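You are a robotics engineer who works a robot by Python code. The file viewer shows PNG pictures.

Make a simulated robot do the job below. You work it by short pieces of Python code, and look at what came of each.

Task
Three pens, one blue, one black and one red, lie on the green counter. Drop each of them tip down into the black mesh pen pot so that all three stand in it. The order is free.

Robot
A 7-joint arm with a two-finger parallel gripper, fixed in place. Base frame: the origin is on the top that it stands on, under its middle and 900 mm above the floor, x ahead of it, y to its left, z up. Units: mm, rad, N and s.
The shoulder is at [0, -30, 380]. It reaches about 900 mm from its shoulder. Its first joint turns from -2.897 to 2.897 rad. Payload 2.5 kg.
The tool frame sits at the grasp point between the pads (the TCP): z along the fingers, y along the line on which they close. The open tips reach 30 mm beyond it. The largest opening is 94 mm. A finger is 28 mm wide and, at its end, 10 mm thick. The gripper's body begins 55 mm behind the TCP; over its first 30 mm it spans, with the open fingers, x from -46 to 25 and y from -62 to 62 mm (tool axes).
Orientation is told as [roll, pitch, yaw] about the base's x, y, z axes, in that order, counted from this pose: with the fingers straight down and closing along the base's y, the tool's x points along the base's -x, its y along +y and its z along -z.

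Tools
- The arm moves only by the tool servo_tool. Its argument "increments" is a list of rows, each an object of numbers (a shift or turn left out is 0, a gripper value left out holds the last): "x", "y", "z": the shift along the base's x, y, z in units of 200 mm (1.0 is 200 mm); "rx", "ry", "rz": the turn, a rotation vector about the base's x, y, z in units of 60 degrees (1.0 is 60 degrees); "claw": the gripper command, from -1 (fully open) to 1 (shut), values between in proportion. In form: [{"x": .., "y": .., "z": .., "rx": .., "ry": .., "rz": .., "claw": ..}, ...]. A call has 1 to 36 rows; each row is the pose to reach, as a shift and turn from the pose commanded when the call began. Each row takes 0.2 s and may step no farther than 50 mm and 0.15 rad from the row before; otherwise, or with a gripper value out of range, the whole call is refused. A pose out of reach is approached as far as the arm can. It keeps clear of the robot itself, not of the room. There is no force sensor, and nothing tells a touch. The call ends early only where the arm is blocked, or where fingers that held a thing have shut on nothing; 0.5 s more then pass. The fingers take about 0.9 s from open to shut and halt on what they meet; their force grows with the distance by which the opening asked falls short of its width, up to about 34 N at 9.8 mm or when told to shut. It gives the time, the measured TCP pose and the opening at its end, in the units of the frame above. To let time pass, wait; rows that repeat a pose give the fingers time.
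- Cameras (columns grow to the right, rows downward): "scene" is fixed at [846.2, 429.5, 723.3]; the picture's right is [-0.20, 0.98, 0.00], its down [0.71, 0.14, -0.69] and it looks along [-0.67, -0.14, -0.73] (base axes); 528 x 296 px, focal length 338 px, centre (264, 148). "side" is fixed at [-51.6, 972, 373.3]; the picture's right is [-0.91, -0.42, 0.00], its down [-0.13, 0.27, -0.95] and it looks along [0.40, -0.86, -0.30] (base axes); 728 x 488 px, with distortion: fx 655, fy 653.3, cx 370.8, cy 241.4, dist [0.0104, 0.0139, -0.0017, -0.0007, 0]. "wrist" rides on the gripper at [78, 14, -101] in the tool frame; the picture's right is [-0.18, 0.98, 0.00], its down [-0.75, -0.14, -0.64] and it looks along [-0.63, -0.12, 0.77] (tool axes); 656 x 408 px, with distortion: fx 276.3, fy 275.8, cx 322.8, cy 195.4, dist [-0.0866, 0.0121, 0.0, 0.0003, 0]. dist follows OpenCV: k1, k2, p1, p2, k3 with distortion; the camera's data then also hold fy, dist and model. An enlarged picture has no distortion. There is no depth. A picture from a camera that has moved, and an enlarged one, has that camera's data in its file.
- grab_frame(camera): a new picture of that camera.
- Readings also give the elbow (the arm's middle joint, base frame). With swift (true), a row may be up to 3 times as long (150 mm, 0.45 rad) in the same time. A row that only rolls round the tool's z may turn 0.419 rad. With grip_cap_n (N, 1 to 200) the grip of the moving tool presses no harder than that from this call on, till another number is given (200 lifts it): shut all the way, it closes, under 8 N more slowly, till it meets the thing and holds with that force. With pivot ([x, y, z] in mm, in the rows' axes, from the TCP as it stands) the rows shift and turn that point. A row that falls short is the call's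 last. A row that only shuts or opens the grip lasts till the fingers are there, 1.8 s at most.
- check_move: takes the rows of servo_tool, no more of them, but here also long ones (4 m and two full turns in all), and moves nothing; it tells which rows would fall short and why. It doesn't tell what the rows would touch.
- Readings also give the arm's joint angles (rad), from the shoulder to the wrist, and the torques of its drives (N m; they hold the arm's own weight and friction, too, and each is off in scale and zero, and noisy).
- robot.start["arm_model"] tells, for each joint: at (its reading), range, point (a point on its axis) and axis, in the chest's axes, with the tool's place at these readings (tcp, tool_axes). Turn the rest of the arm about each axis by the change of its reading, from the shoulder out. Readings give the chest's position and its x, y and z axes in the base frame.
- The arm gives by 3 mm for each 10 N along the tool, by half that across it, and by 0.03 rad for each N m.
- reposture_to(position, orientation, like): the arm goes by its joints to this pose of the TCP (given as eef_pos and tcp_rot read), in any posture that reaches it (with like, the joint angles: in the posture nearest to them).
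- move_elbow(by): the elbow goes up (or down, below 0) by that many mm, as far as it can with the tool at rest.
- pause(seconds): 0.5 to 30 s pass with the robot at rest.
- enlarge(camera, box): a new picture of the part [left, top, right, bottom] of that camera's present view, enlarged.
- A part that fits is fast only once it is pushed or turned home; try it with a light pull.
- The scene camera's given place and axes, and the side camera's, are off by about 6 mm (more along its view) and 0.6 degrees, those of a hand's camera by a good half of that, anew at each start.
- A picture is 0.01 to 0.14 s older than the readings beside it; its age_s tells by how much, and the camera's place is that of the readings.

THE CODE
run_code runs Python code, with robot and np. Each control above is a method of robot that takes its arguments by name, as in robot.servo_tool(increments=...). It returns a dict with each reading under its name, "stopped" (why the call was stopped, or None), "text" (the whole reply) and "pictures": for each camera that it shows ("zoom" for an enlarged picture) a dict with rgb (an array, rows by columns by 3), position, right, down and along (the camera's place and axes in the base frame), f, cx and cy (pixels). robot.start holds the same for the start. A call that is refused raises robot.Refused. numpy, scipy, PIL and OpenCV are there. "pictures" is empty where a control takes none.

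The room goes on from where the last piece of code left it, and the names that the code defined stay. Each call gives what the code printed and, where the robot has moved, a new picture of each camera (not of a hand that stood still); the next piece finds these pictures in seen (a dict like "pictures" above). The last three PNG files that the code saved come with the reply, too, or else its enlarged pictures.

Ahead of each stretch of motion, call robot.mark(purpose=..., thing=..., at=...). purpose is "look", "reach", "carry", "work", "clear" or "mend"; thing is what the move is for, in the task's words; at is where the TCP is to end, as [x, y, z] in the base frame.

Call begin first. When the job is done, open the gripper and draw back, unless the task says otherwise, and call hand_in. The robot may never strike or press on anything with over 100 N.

Request:
begin()

```text
The code runs in /workdir/runs/start0.
time: 0.0
eef_pos: [197.8, 408.1, 234.8]
tcp_rot: [0.0, 0.0, 0.0]
grip_width: 93.9
joint angles: [-1.171, 0.609, -0.033, 1.817, 0.03, 0.717, 1.122]
joint torques: [0.1, -15.78, 0.51, -7.14, 0.07, 0.19, -0.04]
elbow: [93.8, 189.2, 659.8]
chest position: [-0.2, -0.3, 379.5]
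chest axes: [[1.0, 0.0001, 0.0], [-0.0001, 1.0, 0.0], [0.0, 0.0, 1.0]]
at 0 s; pictures: scene, wrist, side
```

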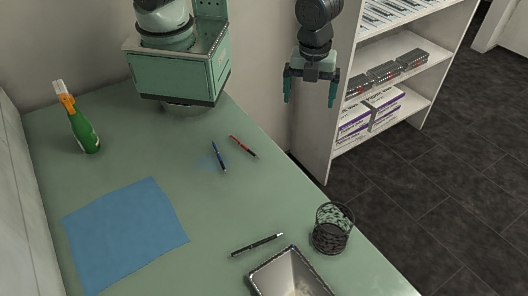

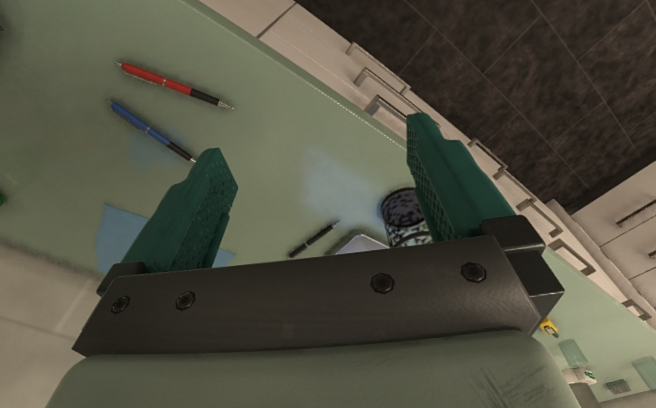

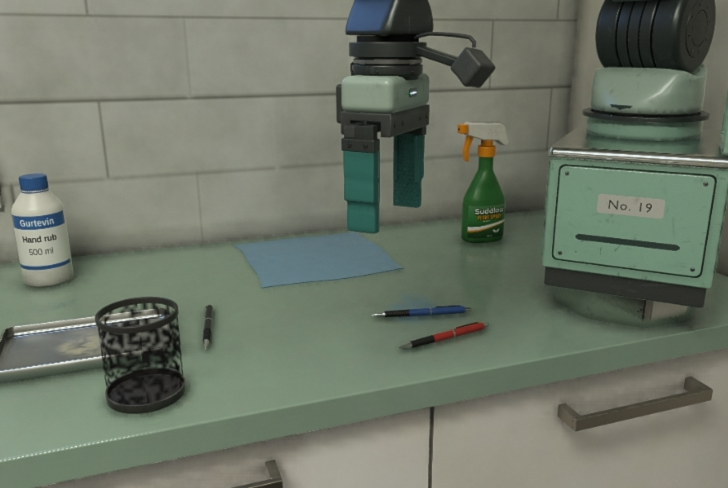

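```python
from PIL import Image
import json
s=robot.start
print({k:v for k,v in s.items() if k not in('pictures','text')})
for c,p in s['pictures'].items():
    print(c,{k:v for k,v in p.items() if k!='rgb'})
Z={}
def zoom(cam,box,name):
    r=robot.enlarge(camera=cam,box=box)
    p=r['pictures']['zoom']; Z[name]=p
    Image.fromarray(p['rgb']).save(name+'.png')
    print(name,p['rgb'].shape,{k:v for k,v in p.items() if k!='rgb'})
zoom('side',[360,280,500,370],'s_rb')
zoom('side',[80,280,240,420],'s_pot')
zoom('wrist',[90,40,250,180],'w_rb')
```

```text
{'stopped': None, 'time': 0.0, 'eef_pos': [197.8, 408.1, 234.8], 'tcp_rot': [0.0, 0.0, 0.0], 'grip_width': 93.9, 'joint angles': [-1.171, 0.609, -0.033, 1.817, 0.03, 0.717, 1.122], 'joint torques': [0.1, -15.78, 0.51, -7.14, 0.07, 0.19, -0.04], 'elbow': [93.8, 189.2, 659.8], 'chest position': [-0.2, -0.3, 379.5], 'chest axes': [[1.0, 0.0001, 0.0], [-0.0001, 1.0, 0.0], [0.0, 0.0, 1.0]], 'arm_model': {'at': [-1.17164, 0.6086, -0.03368, 1.81671, 0.02932, 0.71663, 1.12172], 'range': [[-2.86234, 2.86234], [-1.46608, 2.05949], [-2.56563, 2.56563], [0.03491, 2.56563], [-2.86234, 2.86234], [-2.00713, 2.00713], [-3.00197, 3.00197]], 'point': [[0.0, -30.0, -110.0], [0.0, -30.0, 0.0], [24.4, 27.8, 90.0], [94.3, 190.3, 278.8], [135.1, 277.5, 225.0], [198.0, 408.0, 58.7], [198.0, 408.0, -11.3]], 'axis': [[0.0, 0.0, -1.0], [-0.9214, 0.3887, 0.0], [0.2222, 0.5268, 0.8204], [-0.9101, 0.4139, -0.0192], [0.2851, 0.5918, -0.754], [-0.9009, 0.434, 0.0], [0.0001, 0.0001, -1.0]], 'slides': [False, False, False, False, False, False, False], 'tcp': [198.0, 408.0, -146.3], 'tool_axes': [[-1.0, -0.0002, -0.0001], [-0.0002, 1.0, 0.0001], [0.0001, 0.0001, -1.0]]}}
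scene {'position': array([846.2, 429.5, 723.3]), 'right': array([-0.1988,  0.98  ,  0.    ]), 'down': array([ 0.7138,  0.1448, -0.6852]), 'along': array([-0.6715, -0.1362, -0.7284]), 'f': 338.2, 'cx': 264.0, 'cy': 148.0, 'age_s': 0.054}
wrist {'position': array([121.2, 423. , 332.8]), 'right': array([ 1.847e-01,  9.828e-01, -5.000e-04]), 'down': array([ 0.7544, -0.1415,  0.641 ]), 'along': array([ 0.6299, -0.1188, -0.7675]), 'f': 276.3, 'cx': 322.8, 'cy': 195.4, 'fy': 275.8, 'dist': array([-0.0866,  0.0121,  0.    ,  0.0003,  0.    ]), 'model': 'radial', 'age_s': 0.026}
side {'position': array([-51.6, 972. , 373.3]), 'right': array([-0.9056, -0.424 ,  0.    ]), 'down': array([-0.1261,  0.2692, -0.9548]), 'along': array([ 0.4049, -0.8647, -0.2973]), 'f': 655.0, 'cx': 370.8, 'cy': 241.4, 'fy': 653.3, 'dist': array([ 0.0104,  0.0139, -0.0017, -0.0007,  0.    ]), 'model': 'radial', 'age_s': 0.02}
s_rb (485, 728, 3) {'position': array([-51.6, 972. , 373.3]), 'right': array([-0.9056, -0.424 ,  0.    ]), 'down': array([-0.1261,  0.2692, -0.9548]), 'along': array([ 0.4049, -0.8647, -0.2973]), 'f': 3405.2, 'cx': 55.9, 'cy': -193.5, 'age_s': 0.02}
s_pot (485, 728, 3) {'position': array([-51.6, 972. , 373.3]), 'right': array([-0.9056, -0.424 ,  0.    ]), 'down': array([-0.1261,  0.2692, -0.9548]), 'along': array([ 0.4049, -0.8647, -0.2973]), 'f': 2264.8, 'cx': 1090.9, 'cy': -134.0, 'age_s': 0.02}
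w_rb (412, 656, 3) {'position': array([121.2, 423. , 332.8]), 'right': array([ 1.847e-01,  9.828e-01, -5.000e-04]), 'down': array([ 0.7544, -0.1415,  0.641 ]), 'along': array([ 0.6299, -0.1188, -0.7675]), 'f': 731.6, 'cx': 763.5, 'cy': 452.6, 'age_s': 0.026}
at 0 s; pictures: s_rb.png, s_pot.png, w_rb.png
```

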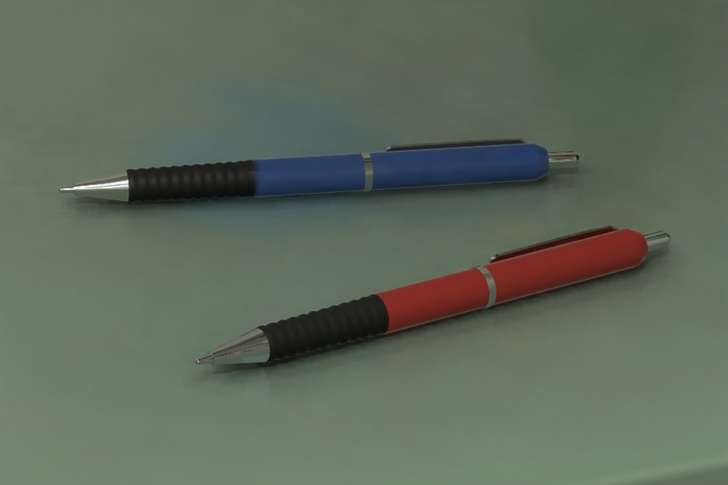

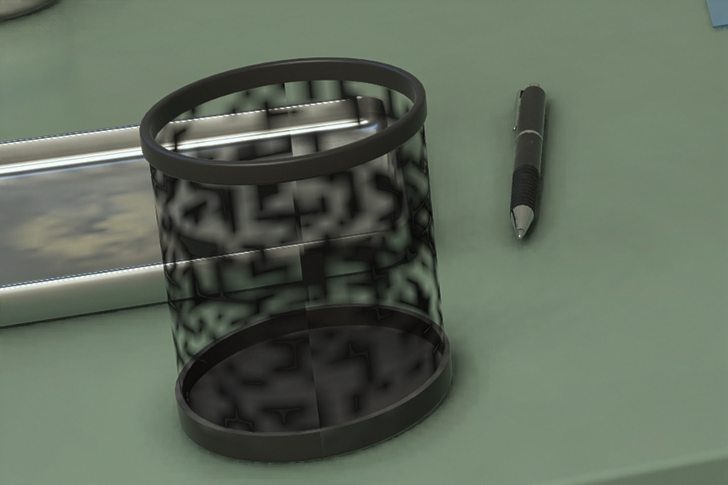

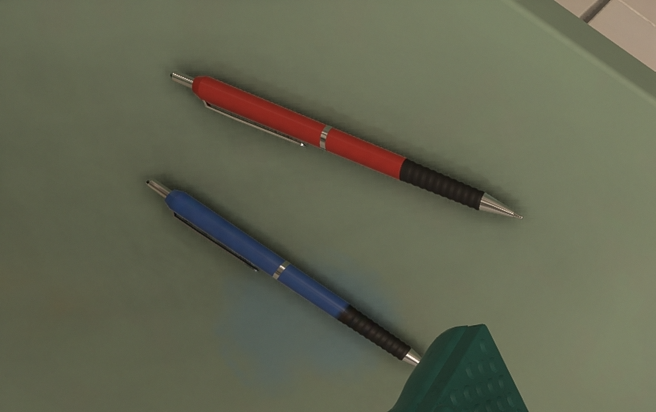

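```python
zoom('scene',[195,125,285,180],'c_rb')
zoom('scene',[220,190,370,275],'c_pot')
zoom('wrist',[275,170,440,275],'w_pot')
```

```text
c_rb (296, 528, 3) {'position': array([846.2, 429.5, 723.3]), 'right': array([-0.1988,  0.98  ,  0.    ]), 'down': array([ 0.7138,  0.1448, -0.6852]), 'along': array([-0.6715, -0.1362, -0.7284]), 'f': 1820.1, 'cx': 393.2, 'cy': 123.8, 'age_s': 0.054}
c_pot (296, 528, 3) {'position': array([846.2, 429.5, 723.3]), 'right': array([-0.1988,  0.98  ,  0.    ]), 'down': array([ 0.7138,  0.1448, -0.6852]), 'along': array([-0.6715, -0.1362, -0.7284]), 'f': 1177.7, 'cx': 156.0, 'cy': -146.3, 'age_s': 0.054}
w_pot (412, 656, 3) {'position': array([121.2, 423. , 332.8]), 'right': array([ 1.847e-01,  9.828e-01, -5.000e-04]), 'down': array([ 0.7544, -0.1415,  0.641 ]), 'along': array([ 0.6299, -0.1188, -0.7675]), 'f': 1058.9, 'cx': 190.7, 'cy': 98.9, 'age_s': 0.026}
at 0 s; pictures: c_rb.png, c_pot.png, w_pot.png
```

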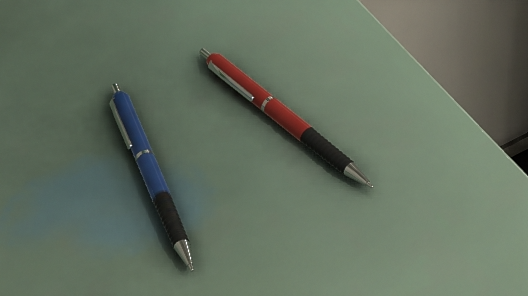

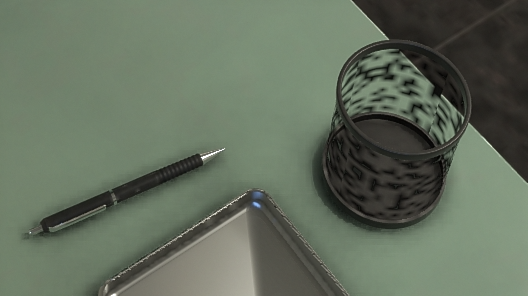

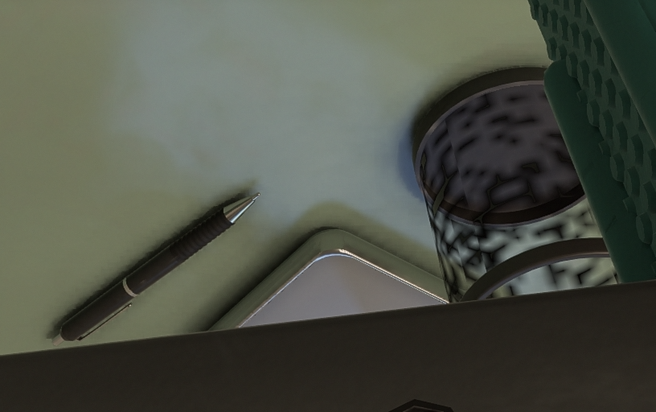

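```python
np.set_printoptions(precision=1,suppress=True)
def ray(p,u,v):
    d=p['along']+p['right']*(u-p['cx'])/p['f']+p['down']*(v-p['cy'])/p.get('fy',p['f'])
    return np.array(p['position'],float),d/np.linalg.norm(d)
def onz(p,u,v,z):
    o,d=ray(p,u,v); return o+d*(z-o[2])/d[2]
def tri(obs):
    A=np.zeros((3,3));b=np.zeros(3);rs=[]
    for n,u,v in obs:
        o,d=ray(Z[n],u,v);M=np.eye(3)-np.outer(d,d);A+=M;b+=M@o;rs.append((o,M))
    x=np.linalg.solve(A,b)
    return x,[round(float(np.linalg.norm(M@(x-o))),1) for o,M in rs]
def proj(p,X):
    d=np.array(X)-p['position'];z=d@p['along']
    return np.array([p['cx']+p['f']*(d@p['right'])/z,p['cy']+p.get('fy',p['f'])*(d@p['down'])/z])
F={'red_tip':[('s_rb',196,362),('w_rb',523,217.5),('c_rb',373,186)],
'red_end':[('s_rb',669,238),('w_rb',171,75),('c_rb',202,50)],
'red_band':[('s_rb',485,286),('w_rb',325,136),('c_rb',266,102)],
'blue_tip':[('s_rb',59,190),('c_rb',192.5,270)],
'blue_end':[('s_rb',579,158),('w_rb',148,181),('c_rb',114,85)],
'blue_band':[('s_rb',367,171),('w_rb',281,270),('c_rb',142,153)],
'blk_tip':[('s_pot',520,239),('w_pot',260,194),('c_pot',225,148.5)],
'blk_band':[('s_pot',530,135),('w_pot',129,288),('c_pot',113,197)],
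'blk_end':[('s_pot',535,85),('c_pot',25,235)],
}
for k,o in F.items():
    print(k,*tri(o),[ (n,onz(Z[n],u,v,5)) for n,u,v in o])
```

```text
red_tip [230.4 292.    6.1] [0.5, 2.0, 1.9] [('s_rb', array([230.5, 290.6,   5. ])), ('w_rb', array([231.2, 289.5,   5. ])), ('c_rb', array([230. , 293.7,   5. ]))]
red_end [147.9 175.7   5.9] [1.1, 2.6, 3.0] [('s_rb', array([147.3, 173.5,   5. ])), ('w_rb', array([148.4, 171.7,   5. ])), ('c_rb', array([149.5, 178.3,   5. ]))]
red_band [181.4 222.2   5.6] [0.4, 1.5, 1.6] [('s_rb', array([181.3, 221.1,   5. ])), ('w_rb', array([181.7, 220.1,   5. ])), ('c_rb', array([181.8, 223.6,   5. ]))]
blue_tip [302.5 215.6   5.6] [1.0, 1.0] [('s_rb', array([303.1, 212.6,   5. ])), ('c_rb', array([303.2, 216.2,   5. ]))]
blue_end [184.  135.6   5.8] [1.2, 2.3, 2.9] [('s_rb', array([183.6, 132.8,   5. ])), ('w_rb', array([184.6, 131.7,   5. ])), ('c_rb', array([185.8, 138.1,   5. ]))]
blue_band [232.8 167.6   6.6] [0.9, 1.6, 1.0] [('s_rb', array([233. , 165.7,   5. ])), ('w_rb', array([234.3, 164.3,   5. ])), ('c_rb', array([231.6, 168. ,   5. ]))]
blk_tip [444.9 394.1   6.7] [1.6, 2.5, 1.6] [('s_pot', array([444.6, 393.9,   5. ])), ('w_pot', array([448.9, 392. ,   5. ])), ('c_pot', array([443.5, 395.5,   5. ]))]
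blk_band [494.2 326.3   8.9] [0.6, 3.0, 3.3] [('s_pot', array([499.2, 319.4,   5. ])), ('w_pot', array([499.6, 321.9,   5. ])), ('c_pot', array([493.2, 329.1,   5. ]))]
blk_end [529.5 279.    5.1] [0.8, 0.8] [('s_pot', array([529.7, 277.6,   5. ])), ('c_pot', array([530. , 279.6,   5. ]))]
at 0 s; pictures: none, as the robot has not moved
```

```python
from scipy.optimize import least_squares
from scipy.spatial.transform import Rotation as Rot
# pot rim (outer top edge) fit
obs={'s_pot':[(140,128),(424,88),(320,58),(200,79),(160,101),(400,67),(243,167),(160,154),(330,156),(400,124)],
 'c_pot':[(336,88),(470,103),(395,40),(410,156),(354,56),(449,62),(352,131),(455,140)]}
def res(x,names):
    out=[]
    for n in names:
        for u,v in obs[n]:
            P=onz(Z[n],u,v,x[2]);out.append(np.hypot(P[0]-x[0],P[1]-x[1])-x[3])
    return out
r=least_squares(res,[420,530,100,42],args=(list(obs),));print(r.x,np.array(r.fun))
obs={'s_pot':[(178,418),(200,446),(290,461),(380,442),(435,405),(452,371)],'c_pot':[(322,162),(345,211),(386,228),(428,216)]}
r=least_squares(lambda x:res([x[0],x[1],0,x[2]],list(obs)),[420,530,42]);print(r.x,np.array(r.fun))
# pen diameters
for n,a,b in [('w_rb',(263,101),(255,123)),('w_rb',(363,139),(356,160))]:
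    print(np.linalg.norm(onz(Z[n],*a,6)-onz(Z[n],*b,6)))
print('tray corner',tri([('c_pot',257,191),('w_pot',331,232),('s_pot',380,110)]))
sc=s['pictures']['scene']
for u,v in [(293,245),(248,274),(335,296),(225,90),(422,296),(92,152),(152,177),(190,241),(85,296),(62,218),(22,115),(65,296)]: print((u,v),onz(sc,u,v,0))
sd=s['pictures']['side']
for u,v in [(47,283),(0,380),(80,258),(300,232),(483,240)]: print((u,v),onz(sd,u,v,0))
zoom('side',[320,10,520,245],'s_hand')
zoom('side',[185,295,235,360],'s_blk')
zoom('scene',[225,225,295,262],'c_blk')
```

```text
[439.4 500.8  98.3  40.9] [ 0.   0.1  0.1  0.9 -0.1  0.9  0.8  0.4  1.2 -1.  -0.2 -0.5  0.3 -0.7
 -1.5 -0.2  0.4 -1. ]
[439.  500.9  39.3] [ 2.2  0.2 -1.5 -0.6 -0.4  1.9  0.4 -1.7 -1.2  0.8]
11.245401378307205
10.726349532652714
tray corner (array([477. , 418.7,  35.9]), [8.7, 21.7, 21.6])
(293, 245) [467.8 421.2   0. ]
(248, 274) [554.9 334.9   0. ]
(335, 296) [564.2 523.    0. ]
(225, 90) [-66.7 105.    0. ]
(422, 296) [528.2 700.3   0. ]
(92, 152) [ 294.3 -192.     0. ]
(152, 177) [345.9  17.5   0. ]
(190, 241) [505.6 184.3   0. ]
(85, 296) [667.6  13.4   0. ]
(62, 218) [ 509.6 -145.3    0. ]
(22, 115) [ 191.4 -501.6    0. ]
(65, 296) [675.9 -27.4   0. ]
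(47, 283) [828.8 307.    0. ]
(0, 380) [613.7 548.1   0. ]
(80, 258) [881.5 194.6   0. ]
(300, 232) [ 612.7 -111.1    0. ]
(483, 240) [ 264.5 -213.8    0. ]
s_hand (485, 728, 3) {'position': array([-51.6, 972. , 373.3]), 'right': array([-0.9, -0.4,  0. ]), 'down': array([-0.1,  0.3, -1. ]), 'along': array([ 0.4, -0.9, -0.3]), 'f': 1353.4, 'cx': 262.3, 'cy': 477.6, 'age_s': 0.02}
s_blk (485, 728, 3) {'position': array([-51.6, 972. , 373.3]), 'right': array([-0.9, -0.4,  0. ]), 'down': array([-0.1,  0.3, -1. ]), 'along': array([ 0.4, -0.9, -0.3]), 'f': 4878.3, 'cx': 1560.2, 'cy': -400.4, 'age_s': 0.02}
c_blk (296, 528, 3) {'position': array([846.2, 429.5, 723.3]), 'right': array([-0.2,  1. ,  0. ]), 'down': array([ 0.7,  0.1, -0.7]), 'along': array([-0.7, -0.1, -0.7]), 'f': 2551.0, 'cx': 294.2, 'cy': -572.3, 'age_s': 0.054}
at 0 s; pictures: s_hand.png, s_blk.png, c_blk.png
```

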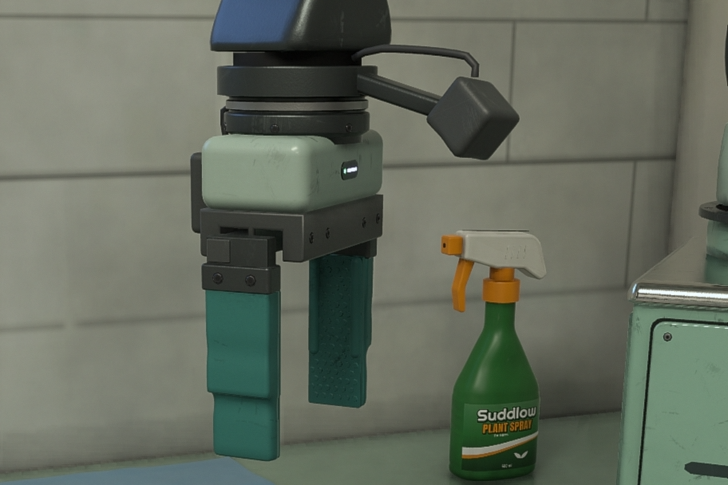

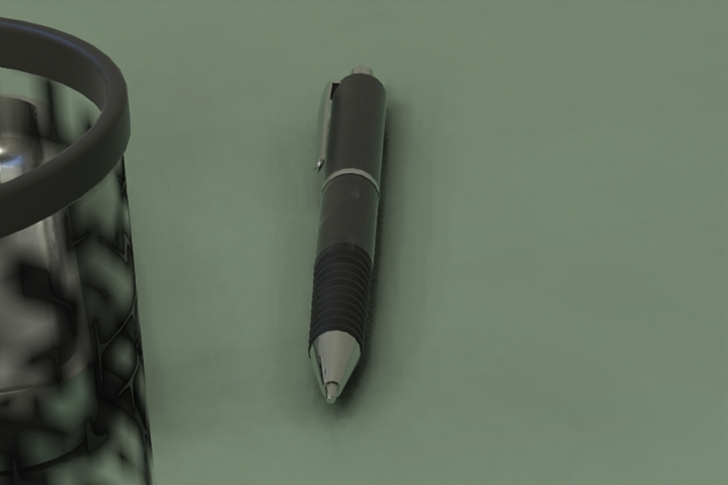

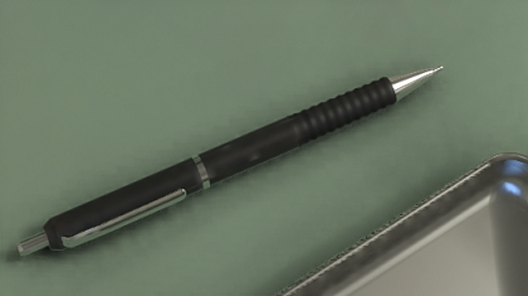

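```python
np.set_printoptions(precision=2,suppress=True)
R0=np.diag([-1.,1,-1])
def RR(yaw,pitch=0,roll=0): return Rot.from_euler('xyz',[roll,pitch,yaw],degrees=True).as_matrix()@R0
def Rread(r): return Rot.from_euler('xyz',r['tcp_rot']).as_matrix()@R0
cmd={'p':np.array(s['eef_pos'],float),'R':R0.copy(),'w':94.}
def claw(w): return float(np.clip(1-2*w/94.,-1,1))
def rows_of(path):
    rows=[]
    for p,R,w in path:
        d=(np.array(p)-cmd['p'])/200; rv=Rot.from_matrix(R@cmd['R'].T).as_rotvec()/(np.pi/3)
        row=dict(x=d[0],y=d[1],z=d[2],rx=rv[0],ry=rv[1],rz=rv[2])
        if w is not None: row['claw']=claw(w)
        rows.append({k:float(v) for k,v in row.items()})
    return rows
def slerp(Ra,Rb,t): return Rot.from_rotvec(Rot.from_matrix(Rb@Ra.T).as_rotvec()*t).as_matrix()@Ra
def ang(Ra,Rb): return np.linalg.norm(Rot.from_matrix(Rb@Ra.T).as_rotvec())
pens={'red':(np.array([230.4,292.]),np.array([147.9,175.7])),'blue':(np.array([302.5,214.6]),np.array([184.,135.])),'black':(np.array([444.9,394.1]),np.array([529.7,278.6]))}
POT=np.array([439.3,500.8])
def pick(n,a=0,sg=72):
    t,e=pens[n];d=(t-e)/np.linalg.norm(t-e);yaw=np.degrees(np.arctan2(d[1],d[0]))
    R=RR(yaw,-a); g=np.r_[t-d*sg,1.5+14*np.sin(np.radians(a))]
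    return g-30*R[:,2],R,yaw
for n in pens: print(n,pick(n)[0],pick(n)[2],np.linalg.norm(pens[n][0]-pens[n][1]))
for hz in (-10,0,10):
  for n in pens:
    p,R,_=pick(n); Rp=RR(hz+180,90-12); pp=np.r_[POT,120]-26*Rp[:,2]
    path=[(p+[0,0,80],R,None),(p,R,None),(p+[0,0,60],R,None)]+[((p+[0,0,100])*(1-t)+(pp+[0,0,90])*t,slerp(R,Rp,t),None) for t in np.linspace(.1,1,10)]+[(pp,Rp,None)]
    r=robot.check_move(increments=rows_of(path)); print(hz,n,round(np.degrees(ang(R,Rp))),r['text'])
# tray rim near the black pen
for z in (10,20,30):
    a=onz(Z['c_blk'],280,290,z);b=onz(Z['c_blk'],490,157,z);t,e=pens['black'];d=(t-e)/np.linalg.norm(t-e);nn=np.array([d[1],-d[0]])
    print(z,a,b,(a[:2]-t)@nn,(b[:2]-t)@nn,(a[:2]-t)@d,(b[:2]-t)@d, [(onz(Z['w_pot'],u,v,z)[:2]-[448.9,392])@nn for u,v in[(212,328),(310,238)]])
```

```text
red [188.74 233.28  31.5 ] 54.64916576390953 142.5901118591328
blue [242.73 174.45  31.5 ] 33.89044052516439 142.75296844549328
black [487.51 336.06  31.5 ] 126.28608313578495 143.28743838871574
-10 red 131 every row is in reach
-10 blue 146 every row is in reach
-10 black 88 every row is in reach
0 red 138 every row is in reach
0 blue 154 every row is in reach
0 black 92 would fall short: row 13, 14 (row 13: the arm is stretched; short by 18.0 mm and 4.992 rad; another posture of the arm reaches the last pose)
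10 red 146 every row is in reach
10 blue 161 every row is in reach
10 black 97 every row is in reach
10 [527.37 360.62  10.  ] [473.69 414.39  10.  ] 46.657091765075734 35.21539476775653 -75.79511062366686 -0.6883047482423832 [np.float64(44.53015906378215), np.float64(32.24759922339427)]
20 [531.84 361.58  20.  ] [478.92 414.6   20.  ] 50.83163207468981 39.55034019439458 -77.66201463821702 -3.6081571137728723 [np.float64(35.53593254237257), np.float64(23.633873316618747)]
30 [536.31 362.55  30.  ] [484.14 414.81  30.  ] 55.00617238430388 43.885285621032665 -79.52891865276717 -6.528009479303315 [np.float64(26.54170602096301), np.float64(15.02014740984331)]
at 0 s; pictures: scene, wrist, side
```

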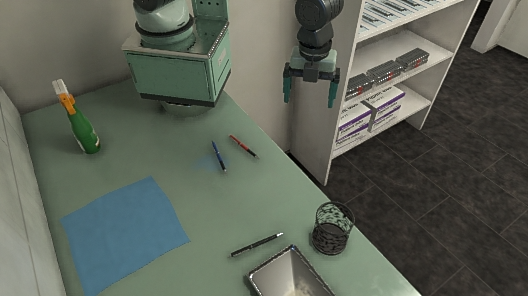

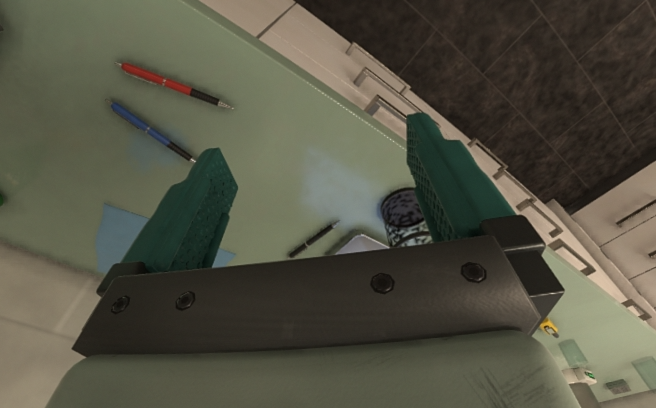

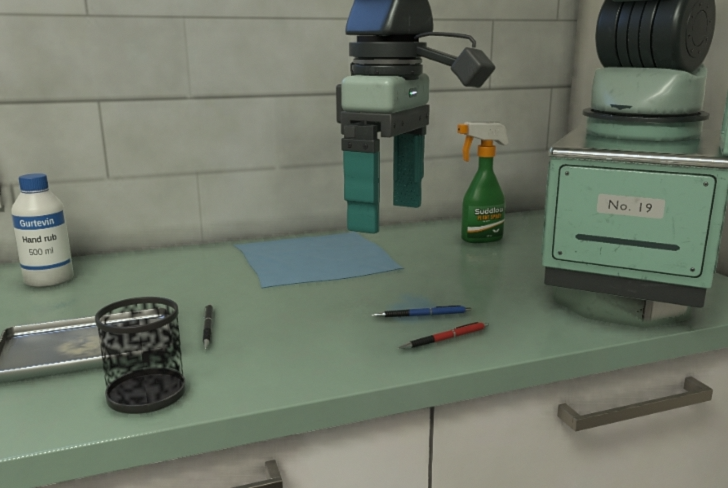

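```python
AM=s['arm_model'];Q0=np.array(AM['at']);PT=np.array(AM['point'])+[0,0,380];AX=np.array(AM['axis']);AX/=np.linalg.norm(AX,axis=1)[:,None];LIM=np.array(AM['range'])
def fk(q):
    R=np.eye(3);t=np.zeros(3);P=[];A=[]
    for i in range(7):
        P.append(R@PT[i]+t);A.append(R@AX[i])
        Ri=Rot.from_rotvec(AX[i]*(q[i]-Q0[i])).as_matrix()
        t=t+R@(PT[i]-Ri@PT[i]);R=R@Ri
    return R@(np.array(AM['tcp'])+[0,0,380])+t,R@np.array(AM['tool_axes']).T,np.array(P),np.array(A)
def ik(q,p,R,k=0.):
    q=q.copy()
    for it in range(60):
        x,Rx,P,A=fk(q);e=np.r_[(p-x)/300,Rot.from_matrix(R@Rx.T).as_rotvec()]
        J=np.vstack([np.cross(A,x-P).T/300,A.T]);Ji=J.T@np.linalg.inv(J@J.T+1e-4*np.eye(6))
        dq=Ji@e
        if it<3: dq+=(np.eye(7)-Ji@J)@(np.array([0,0,-q[2],0,0,0,0])*k)
        q+=dq*min(1,.2/max(1e-9,abs(dq).max()))
        if it>3 and np.linalg.norm(e)<1e-5:break
    return q
for hz in (-10,0,105):
  for n in pens:
    p,R,_=pick(n); Rp=RR(hz+180,90-12); pp=np.r_[POT,120]-26*Rp[:,2]
    q=Q0.copy()
    for t in np.linspace(0,1,20): q=ik(q,cmd['p']*(1-t)+p*t,slerp(R0,R,t),.1)
    qs=[q]
    for t in np.linspace(0,1,25): q=ik(q,(p+[0,0,100])*(1-t)+(pp+[0,0,90])*t,slerp(R,Rp,t),.1);qs.append(q)
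    q=ik(q,pp,Rp);qs=np.array(qs)
    print(hz,n,round(np.degrees(ang(R,Rp))),'pick',qs[0],'place',q,'q6 min',qs[:,5].min().round(2),'maxstep',abs(np.diff(qs[1:],axis=0)).max().round(2),'wrist',fk(q)[2][5].round(),'elb',fk(q)[2][3].round())
```

```text
-10 red 131 pick [-1.    0.95 -0.05  2.29 -0.38 -0.11  0.39] place [-1.26  1.45 -0.1   0.97 -1.47  1.24 -0.74] q6 min -0.11 maxstep 0.11 wrist [217. 540. 168.] elb [117. 318. 386.]
-10 blue 146 pick [-0.75  0.95 -0.05  2.31 -0.33 -0.13  0.45] place [-1.25  1.45 -0.08  0.97 -1.49  1.25 -0.74] q6 min -0.13 maxstep 0.1 wrist [217. 540. 168.] elb [120. 317. 386.]
-10 black 88 pick [-0.51  1.3   0.27  1.11 -0.37  0.78 -1.35] place [-1.29  1.46 -0.17  0.97 -1.41  1.2  -0.75] q6 min 0.78 maxstep 0.06 wrist [217. 540. 168.] elb [109. 321. 385.]
0 red 138 pick [-1.    0.95 -0.05  2.29 -0.38 -0.11  0.39] place [-1.26  1.36 -0.13  1.21 -1.68  1.11 -0.56] q6 min -0.11 maxstep 0.1 wrist [213. 501. 168.] elb [115. 317. 419.]
0 blue 154 pick [-0.75  0.95 -0.05  2.31 -0.33 -0.13  0.45] place [-1.25  1.36 -0.11  1.21 -1.7   1.12 -0.56] q6 min -0.13 maxstep 0.1 wrist [213. 501. 168.] elb [119. 316. 420.]
0 black 92 pick [-0.51  1.3   0.27  1.11 -0.37  0.78 -1.35] place [-1.31  1.37 -0.2   1.21 -1.62  1.06 -0.55] q6 min 0.7 maxstep 0.07 wrist [213. 501. 168.] elb [103. 321. 417.]
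105 red 141 pick [-1.    0.95 -0.05  2.29 -0.38 -0.11  0.39] place [-0.47  1.4   0.17  1.12  1.54  1.13  0.64] q6 min -0.11 maxstep 0.16 wrist [498. 283. 168.] elb [324. 142. 406.]
105 blue 126 pick [-0.75  0.95 -0.05  2.31 -0.33 -0.13  0.45] place [-0.46  1.4   0.19  1.12  1.52  1.11  0.64] q6 min -0.13 maxstep 0.13 wrist [498. 283. 168.] elb [326. 139. 405.]
105 black 163 pick [-0.51  1.3   0.27  1.11 -0.37  0.78 -1.35] place [-0.57  1.39 -0.02  1.12 -1.43 -1.24 -2.5 ] q6 min -1.24 maxstep 0.11 wrist [498. 283. 168.] elb [308. 168. 408.]
at 0 s; pictures: none, as the robot has not moved
```

```python
from math import comb
def bez(P,t):
    n=len(P)-1;return sum(comb(n,i)*t**i*(1-t)**(n-i)*np.array(P[i],float) for i in range(n+1))
def ss(t,a=0,b=1):
    u=np.clip((t-a)/(b-a),0,1);return u*u*(3-2*u)
def timed(f,vm=40,wm=.135,ease=2.0,endv=None):
    T=np.linspace(0,1,401);P=[f(t) for t in T]
    c=np.r_[0,np.cumsum([max(np.linalg.norm(P[i+1][0]-P[i][0])/(vm(T[i]) if callable(vm) else vm),ang(P[i][1],P[i+1][1])/wm,1e-9) for i in range(400)])]
    n=int(np.ceil(c[-1]+ease));k=np.arange(n)+.5
    v=np.minimum(1,np.minimum(k,n-k)/ease);u=np.cumsum(v)/v.sum()*c[-1]
    return [f(float(np.interp(x,c,T))) for x in u]
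def go(path,check=True,**kw):
    rows=rows_of(path)
    if check:
        t=robot.check_move(increments=rows)['text']
        if 'every row is in reach' not in t: raise RuntimeError(t)
    r=robot.servo_tool(increments=rows,**kw)
    cmd['p']=np.array(path[-1][0],float);cmd['R']=path[-1][1]
    if path[-1][2] is not None: cmd['w']=path[-1][2]
    print(len(rows),'rows; t',r['time'],'stopped',r['stopped'],'pos',r['eef_pos'],'err',np.array(r['eef_pos'])-cmd['p'],'rot err deg',np.degrees(Rot.from_matrix(Rread(r)@cmd['R'].T).as_rotvec()),'w',r['grip_width'],'q',r['joint angles'],'tq',r['joint torques'])
    global last;last=r
    if r['stopped']: raise RuntimeError(r['text'])
    return r
pg,Rg,_=pick('red')
p0,Ra=cmd['p'].copy(),cmd['R'].copy();p1=pg+[0,0,40]
robot.mark(purpose='reach',thing='red pen',at=[float(x) for x in pg])
go(timed(lambda t:(bez([p0,p1+[0,0,70],p1],t),slerp(Ra,Rg,ss(t,-.2,.95)*(t>0) if False else min(1,t/.92)),94+(34-94)*ss(t,0,.8))))
zoom('wrist',[170,50,480,270],'w1')
zoom('side',[370,250,520,370],'s1')
```

```text
10 rows; t 2.8 stopped None pos [189.8, 234.4, 69.7] err [ 1.06  1.12 -1.8 ] rot err deg [ 0.    0.   -0.16] w 33.5 q [-0.955, 0.829, -0.01, 2.334, -0.393, -0.024, 0.389] tq [0.21, -14.55, 0.92, -2.93, -0.08, 0.25, -0.05]
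w1 (412, 656, 3) {'position': array([134.7, 180.7, 169.2]), 'right': array([-0.69,  0.72,  0.  ]), 'down': array([0.55, 0.53, 0.64]), 'along': array([ 0.46,  0.45, -0.77]), 'f': 492.1, 'cx': 323.8, 'cy': 273.6, 'age_s': 0.041}
s1 (485, 728, 3) {'position': array([-51.6, 972. , 373.3]), 'right': array([-0.91, -0.42,  0.  ]), 'down': array([-0.13,  0.27, -0.95]), 'along': array([ 0.4 , -0.86, -0.3 ]), 'f': 2640.8, 'cx': 64.6, 'cy': -35.0, 'age_s': 0.036}
at 3 s; pictures: scene, wrist, side, w1.png, s1.png
```

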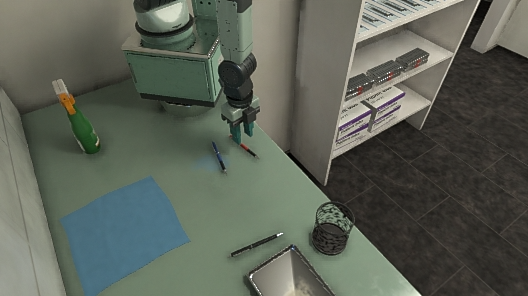

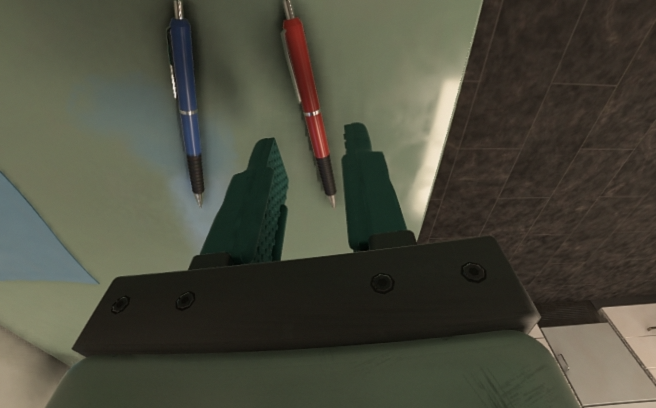

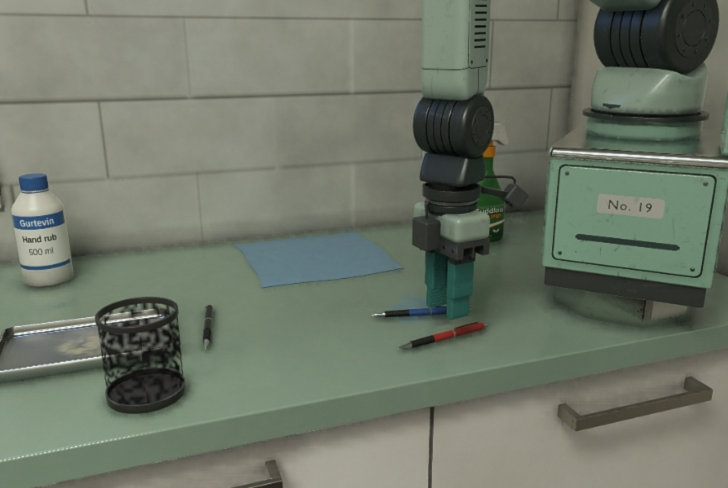

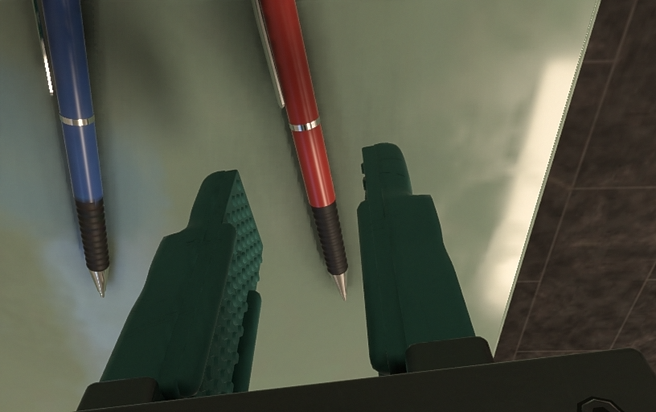

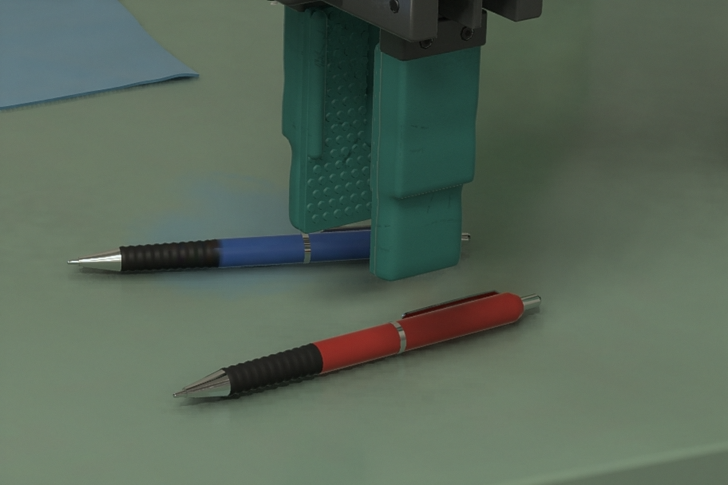

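```python
pm=np.array(last['eef_pos']);Rm=Rread(last)
for k,(u,v) in {'red tip':(345,301),'red band':(305,126),'blue tip':(102,297),'blue band':(78,121)}.items():
    X=onz(Z['w1'],u,v,5.6);print(k,X,Rm.T@(X-pm))
w=last['grip_width']/2
for a in [(14,w,30),(14,-w,30),(-14,w,30),(-14,-w,30),(14,w+10,30),(-14,w+10,30)]:
    X=pm+Rm@a;print(a,proj(Z['w1'],X),proj(Z['s1'],X))
print(tri([('w1',345,301),('s1',172,396),('c_rb',373,186),('w_rb',523,217.5)]))
print(tri([('w1',102,297),('s1',67,263),('c_rb',192.5,270)]))
print(fk(np.array(last['joint angles']))[0])
r=robot.grab_frame(camera='wrist');print(r['text'])
```

```text
red tip [238.62 294.11   5.6 ] [-76.96  -5.06  64.1 ]
red band [189.84 224.94   5.6 ] [ 7.68 -5.53 64.1 ]
blue tip [312.69 213.02   5.6 ] [ -53.98 -112.45   64.1 ]
blue band [242.52 167.31   5.6 ] [ 23.98 -81.89  64.1 ]
(14, 16.75, 30) [374.75 140.78] [430.23 258.06]
(14, -16.75, 30) [259.08 161.13] [367.53 221.72]
(-14, 16.75, 30) [385.4  222.57] [357.   276.03]
(-14, -16.75, 30) [282.3  238.64] [295.76 238.53]
(14, 26.75, 30) [410.58 134.48] [449.77 269.39]
(-14, 26.75, 30) [417.2  217.61] [376.11 287.73]
(array([232.2 , 292.07,   7.53]), [4.5, 2.6, 2.1, 2.4])
(array([304.93, 214.36,   7.57]), [4.4, 3.3, 2.5])
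[190.02 233.94  69.59]
taken
at 3 s; pictures: none, as the robot has not moved
```

```python
zoom('scene',[200,118,288,168],'c1')
zoom('side',[405,275,515,355],'s1b')
zoom('wrist',[235,95,395,195],'w1b')
for a in [(14,w,30),(14,-w,30),(-14,w,30),(-14,-w,30),(14,w+10,30),(-14,w+10,30),(-14,-w-10,30),(14,-w-10,30)]:
    X=pm+Rm@a;print(a,proj(Z['c1'],X),proj(Z['s1b'],X),proj(Z['w1b'],X))
```

```text
c1 (296, 528, 3) {'position': array([846.2, 429.5, 723.3]), 'right': array([-0.2 ,  0.98,  0.  ]), 'down': array([ 0.71,  0.14, -0.69]), 'along': array([-0.67, -0.14, -0.73]), 'f': 2002.1, 'cx': 382.4, 'cy': 177.6, 'age_s': 0.036}
s1b (485, 728, 3) {'position': array([-51.6, 972. , 373.3]), 'right': array([-0.91, -0.42,  0.  ]), 'down': array([-0.13,  0.27, -0.95]), 'along': array([ 0.4 , -0.86, -0.3 ]), 'f': 3957.1, 'cx': -174.9, 'cy': -203.6, 'age_s': 0.036}
w1b (412, 656, 3) {'position': array([134.7, 180.7, 169.2]), 'right': array([-0.69,  0.72,  0.  ]), 'down': array([0.55, 0.53, 0.64]), 'along': array([ 0.46,  0.45, -0.77]), 'f': 1110.5, 'cx': 360.5, 'cy': 412.9, 'age_s': 0.041}
(14, 16.75, 30) [263.9   87.39] [372.97 235.54] [475.49 113.17]
(14, -16.75, 30) [211.14 120.48] [279.03 181.08] [214.46 159.1 ]
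(-14, 16.75, 30) [301.77 116.97] [263.25 262.47] [499.52 297.74]
(-14, -16.75, 30) [248.85 151.04] [171.48 206.27] [266.84 334.  ]
(14, 26.75, 30) [279.32  77.71] [402.25 252.51] [556.33  98.95]
(-14, 26.75, 30) [317.23 107.02] [291.88 279.99] [571.28 286.55]
(-14, -26.75, 30) [232.71 161.43] [145.25 190.21] [199.6  344.48]
(14, -26.75, 30) [195.05 130.56] [252.16 165.5 ] [139.33 172.31]
at 3 s; pictures: c1.png, s1b.png, w1b.png
```

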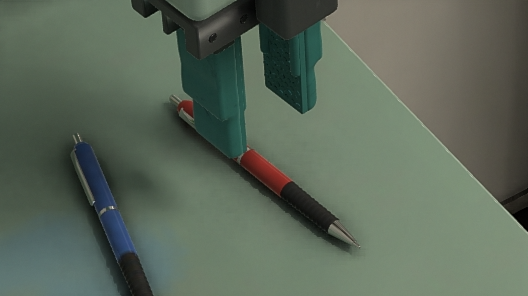

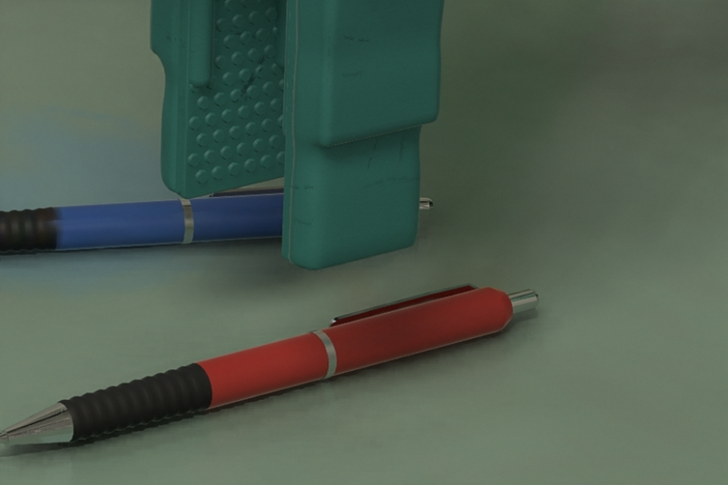

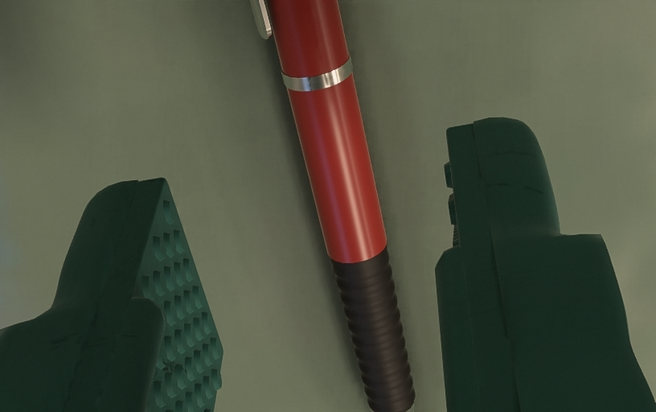

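```python
POSE={n:(np.array(s['eef_pos']),R0,93.9) for n in ['s_rb','s_pot','w_rb','c_rb','c_pot','w_pot','s_hand','s_blk','c_blk']}
for n in ['w1','s1','c1','s1b','w1b']: POSE[n]=(pm,Rm,33.5)
FO=[('w1b',(14,1,1.1),447,127),('w1b',(14,-1,1.1),164,177),('w1b',(-14,-1,1.1),224,352),
('s1b',(-14,-1,1.1),184,199),('s1b',(-14,1,1.1),282,256),('s1b',(14,1,10),418,246),('s1b',(-14,1,10),308,272),
('c1',(-14,1,1.1),303,114),('c1',(14,1,1.1),265,85),('c1',(-14,-1,1.1),246,149),('c1',(-14,-1,10),233,160),('c1',(14,-1,10),195,129),
('s_hand',(-14,1,10),214,456),('s_hand',(14,1,10),277,462),('s_hand',(-14,-1,1.1),309,403),('s_hand',(14,-1,1.1),361,408)]
F['red_tip']+= [('w1',345,301),('c1',360,246)];F['blue_tip']+=[('w1',102,297)]
F['red_band']=[('s_rb',483,286),('w_rb',325,136),('c_rb',267,103),('w1b',317,67)]
F['blue_band']=[('s_rb',366,171),('w_rb',281,270),('c_rb',142,154),('w1',78,119)]
F['blk_band']=[('s_blk',350,188),('w_pot',130,287),('c_blk',201,172)]
F['blk_tip']=[('s_blk',331,402),('w_pot',260,194),('c_blk',443,67)]
F['blk_end']=[('s_blk',362,75),('c_blk',20,248)]
RIM={'s_pot':[(140,128),(424,88),(320,58),(200,79),(160,101),(400,67),(243,167),(160,154),(330,156),(400,124)],
 'c_pot':[(336,88),(470,103),(395,40),(410,156),(354,56),(449,62),(352,131),(455,140)]}
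def corr(n,c):
    p=dict(Z[n]);e=c['csw'.index(n[0])*6:][:6];dt,dr=e[:3],np.radians(e[3:])
    if n[0]=='w': dt=POSE[n][1]@dt;dr=POSE[n][1]@dr
    M=Rot.from_rotvec(dr).as_matrix();p['position']=p['position']+dt
    for k in('right','down','along'):p[k]=M@p[k]
    return p
def perr(p,X,u,v): return (proj(p,X)-[u,v])*((X-p['position'])@p['along'])/p['f']
keys=list(F)
def resid(x):
    c=x[:18];out=list(c/np.r_[[5]*3,[.5]*3,[5]*3,[.5]*3,[3]*3,[.3]*3]);C={n:corr(n,c) for n in POSE}
    for n,(a,sg,o),u,v in FO:
        p,R,w=POSE[n];out+=list(perr(C[n],p+R@[a,sg*(w/2+o),30],u,v)/.6)
    for i,k in enumerate(keys):
        X=np.r_[x[23+2*i:25+2*i],x[18]]
        for n,u,v in F[k]: out+=list(perr(C[n],X,u,v)/.5)
    for n in RIM:
        for u,v in RIM[n]:
            P=onz(C[n],u,v,x[21]);out.append((np.hypot(P[0]-x[19],P[1]-x[20])-x[22])/1.)
    return np.array(out)
x0=np.r_[np.zeros(18),5.6,439,501,98,41,np.concatenate([tri(F[k])[0][:2] for k in keys])]
B=least_squares(resid,x0);CAL=B.x[:18]
print(CAL.reshape(3,6),'pen z',B.x[18],'pot',B.x[19:23],'rms',np.sqrt(np.mean(B.fun**2)),abs(B.fun).max())
PF={k:B.x[23+2*i:25+2*i] for i,k in enumerate(keys)};print(PF)
pens={'red':(PF['red_tip'],PF['red_end']),'blue':(PF['blue_tip'],PF['blue_end']),'black':(PF['blk_tip'],PF['blk_end'])}
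for n in pens: print(n,pick(n)[0],pick(n)[2],np.linalg.norm(pens[n][0]-pens[n][1]))
```

```text
[[ 6.59 -0.88  2.94  0.05  0.09 -0.19]
 [ 1.46  0.95 -0.81  0.06 -0.08  0.09]
 [-0.    5.28  4.68  0.31 -0.24 -0.21]] pen z 5.333568314703388 pot [442.4  502.33  97.5   41.05] rms 0.7581033619827378 2.739381641554909
{'red_tip': array([232.22, 294.86]), 'red_end': array([150.08, 178.57]), 'red_band': array([183.68, 225.66]), 'blue_tip': array([305.48, 216.43]), 'blue_end': array([186.34, 138.29]), 'blue_band': array([235.5 , 170.29]), 'blk_tip': array([447.03, 396.68]), 'blk_band': array([497.1 , 328.75]), 'blk_end': array([531.23, 282.16])}
red [190.68 236.05  31.5 ] 54.7664067181457 142.38124823783318
blue [245.28 176.94  31.5 ] 33.260377631298006 142.48314888838132
black [489.68 338.67  31.5 ] 126.32730995721309 142.13864997491783
at 3 s; pictures: none, as the robot has not moved
```

```python
POT=B.x[19:21].copy()
OFF=np.array([.8,.8,-1.5])
cmd['p']=cmd['p']+OFF   # bookkeeping: commanded pose in measured terms
def grasp(pg,Rg):
    p0,Ra=cmd['p'].copy(),cmd['R'].copy()
    path=[(p0+(pg-p0)*u,slerp(Ra,Rg,min(1,u*1.3)),cmd['w']) for u in (.25,.65,.92,1.)]+[(pg,Rg,0)]
    return go(path,grip_cap_n=18)
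pg,Rg,_=pick('red',sg=71.5)
robot.mark(purpose='reach',thing='red pen',at=[float(x) for x in pg])
grasp(pg,Rg)
zoom('side',[390,290,510,370],'s2')
zoom('wrist',[190,40,450,260],'w2')
```

```text
5 rows; t 5.3 stopped None pos [190.6, 235.8, 30.6] err [-0.37 -0.66 -0.9 ] rot err deg [-0.04  0.24  0.18] w 8.9 q [-0.986, 0.949, -0.04, 2.279, -0.382, -0.093, 0.384] tq [0.16, -15.36, 0.51, -2.29, 0.0, 0.25, -0.06]
s2 (485, 728, 3) {'position': array([-51.6, 972. , 373.3]), 'right': array([-0.91, -0.42,  0.  ]), 'down': array([-0.13,  0.27, -0.95]), 'along': array([ 0.4 , -0.86, -0.3 ]), 'f': 3961.1, 'cx': -115.3, 'cy': -295.1, 'age_s': 0.029}
w2 (412, 656, 3) {'position': array([134.4, 181.1, 131.1]), 'right': array([-0.7 ,  0.72,  0.  ]), 'down': array([0.55, 0.54, 0.64]), 'along': array([ 0.46,  0.45, -0.77]), 'f': 494.4, 'cx': 333.6, 'cy': 292.7, 'age_s': 0.034}
at 5 s; pictures: scene, wrist, side, s2.png, w2.png
```

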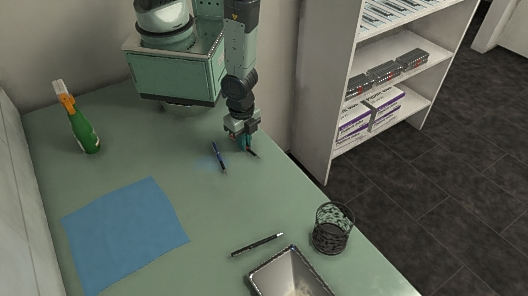

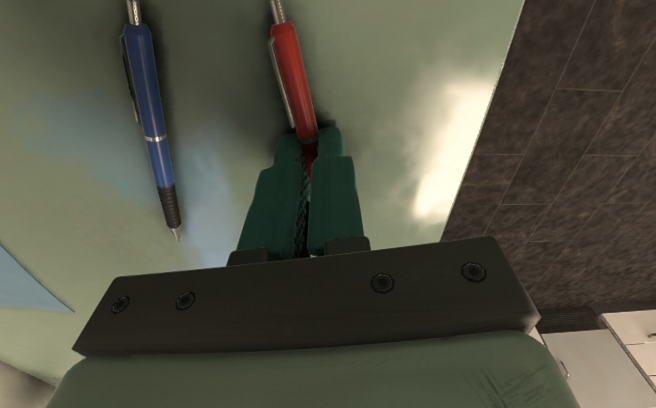

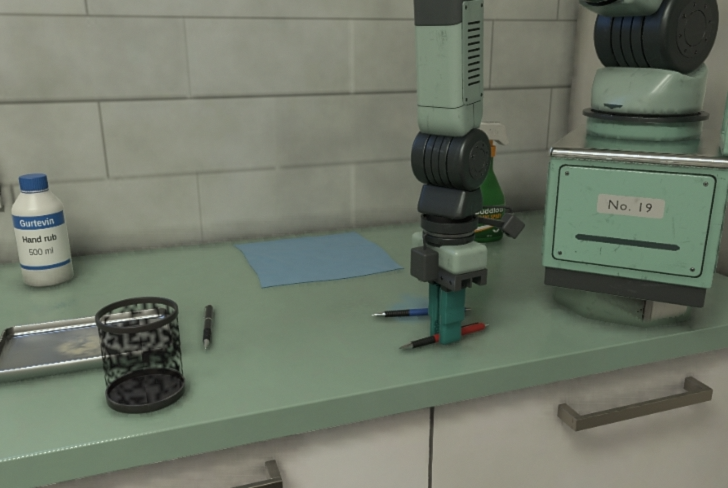

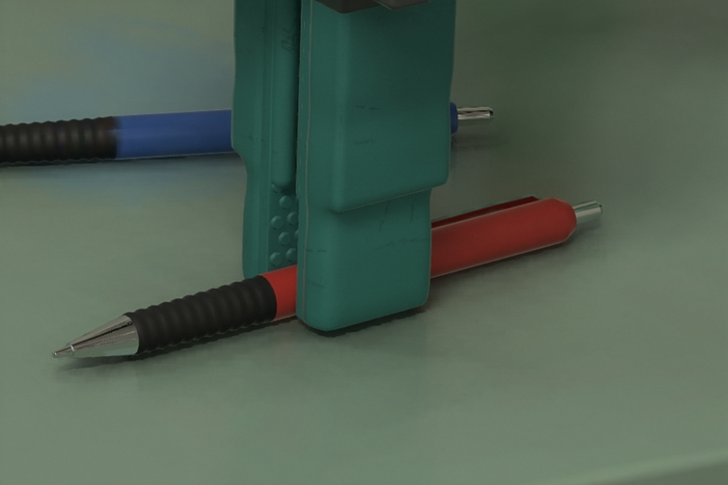

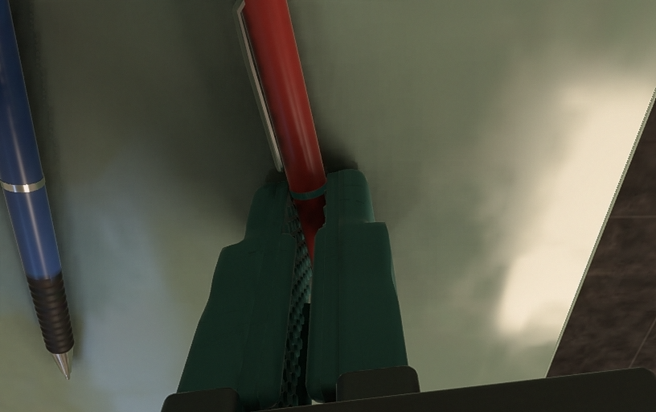

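```python
GP=np.array([0,0,25.5]);TIP=np.array([-71.5,0,25.5]);END=np.array([71,0,25.5])
def place_pose(hz=-10,b=10,fwd=5,lat=0,gz=112,roll=0):
    R=RR(hz+180,90-b)@Rot.from_euler('z',roll,degrees=True).as_matrix();h=np.array([np.cos(np.radians(hz)),np.sin(np.radians(hz))]);l=np.array([-h[1],h[0]])
    G=np.r_[POT+h*fwd+l*lat,gz];return G-R@GP,R
def report(path):
    q=np.array(last['joint angles'])
    for p,R,w in path:
        q=ik(q,p,R,.1);tp=p+R@TIP
        print(p.round(),'tip',tp.round(),'r',round(np.linalg.norm(tp[:2]-POT)),q)
def carry_path(p1,R1):
    p0,Ra=cmd['p'].copy(),cmd['R'].copy()
    P=[p0,p0+[0,0,150],p1*.7+p0*.3+[0,0,.3*(p1[2]-p0[2])+30],p1]
    return timed(lambda t:(bez(P,t),slerp(Ra,R1,ss(t,.10,.97)),0))
pp,Rp=place_pose();pa=pp+[0,0,78]
path=carry_path(pa,Rp);report(path);print(robot.check_move(increments=rows_of(path))['text'])
```

```text
[191. 237.  41.] tip [232. 295.  16.] r 295 [-0.98  0.92 -0.03  2.29 -0.38 -0.07  0.39]
[195. 241.  69.] tip [236. 299.  44.] r 290 [-0.95  0.83  0.    2.31 -0.39  0.    0.38]
[206. 254. 103.] tip [245. 313.  76.] r 274 [-0.92  0.74  0.05  2.27 -0.41  0.17  0.36]
[218. 268. 125.] tip [253. 328.  94.] r 258 [-0.96  0.71  0.05  2.18 -0.43  0.35  0.32]
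[228. 280. 139.] tip [259. 340. 104.] r 245 [-1.01  0.71  0.03  2.1  -0.47  0.49  0.29]
[238. 292. 150.] tip [265. 351. 111.] r 233 [-1.05  0.72  0.02  2.03 -0.51  0.62  0.25]
[248. 303. 159.] tip [270. 362. 116.] r 222 [-1.09  0.74  0.01  1.95 -0.55  0.73  0.2 ]
[258. 314. 166.] tip [276. 371. 119.] r 212 [-1.13  0.77 -0.    1.88 -0.6   0.83  0.15]
[267. 325. 173.] tip [283. 379. 122.] r 202 [-1.16  0.8  -0.01  1.82 -0.65  0.92  0.1 ]
[277. 337. 178.] tip [289. 387. 123.] r 192 [-1.19  0.84 -0.02  1.76 -0.71  1.    0.04]
[287. 348. 183.] tip [296. 395. 125.] r 181 [-1.22  0.87 -0.03  1.7  -0.77  1.06 -0.02]
[297. 359. 188.] tip [304. 402. 126.] r 171 [-1.24  0.91 -0.04  1.65 -0.83  1.12 -0.08]
[307. 371. 192.] tip [313. 409. 126.] r 160 [-1.26  0.95 -0.05  1.6  -0.9   1.17 -0.14]
[317. 383. 195.] tip [322. 416. 127.] r 148 [-1.28  0.98 -0.06  1.55 -0.97  1.21 -0.21]
[328. 395. 198.] tip [332. 423. 127.] r 136 [-1.29  1.02 -0.07  1.52 -1.05  1.24 -0.27]
[339. 408. 200.] tip [344. 430. 128.] r 122 [-1.3   1.05 -0.08  1.48 -1.13  1.26 -0.34]
[351. 422. 202.] tip [356. 438. 128.] r 107 [-1.31  1.08 -0.09  1.44 -1.21  1.27 -0.41]
[363. 437. 203.] tip [371. 448. 128.] r 90 [-1.31  1.12 -0.11  1.41 -1.3   1.27 -0.48]
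[378. 454. 203.] tip [387. 459. 128.] r 70 [-1.31  1.16 -0.12  1.36 -1.38  1.27 -0.55]
[398. 477. 201.] tip [410. 477. 126.] r 41 [-1.29  1.21 -0.13  1.27 -1.47  1.25 -0.65]
[417. 499. 197.] tip [429. 497. 122.] r 15 [-1.26  1.28 -0.12  1.14 -1.5   1.25 -0.74]
[423. 506. 194.] tip [435. 504. 120.] r 7 [-1.25  1.31 -0.1   1.08 -1.51  1.25 -0.78]
every row is in reach
at 5 s; pictures: scene, wrist, side
```

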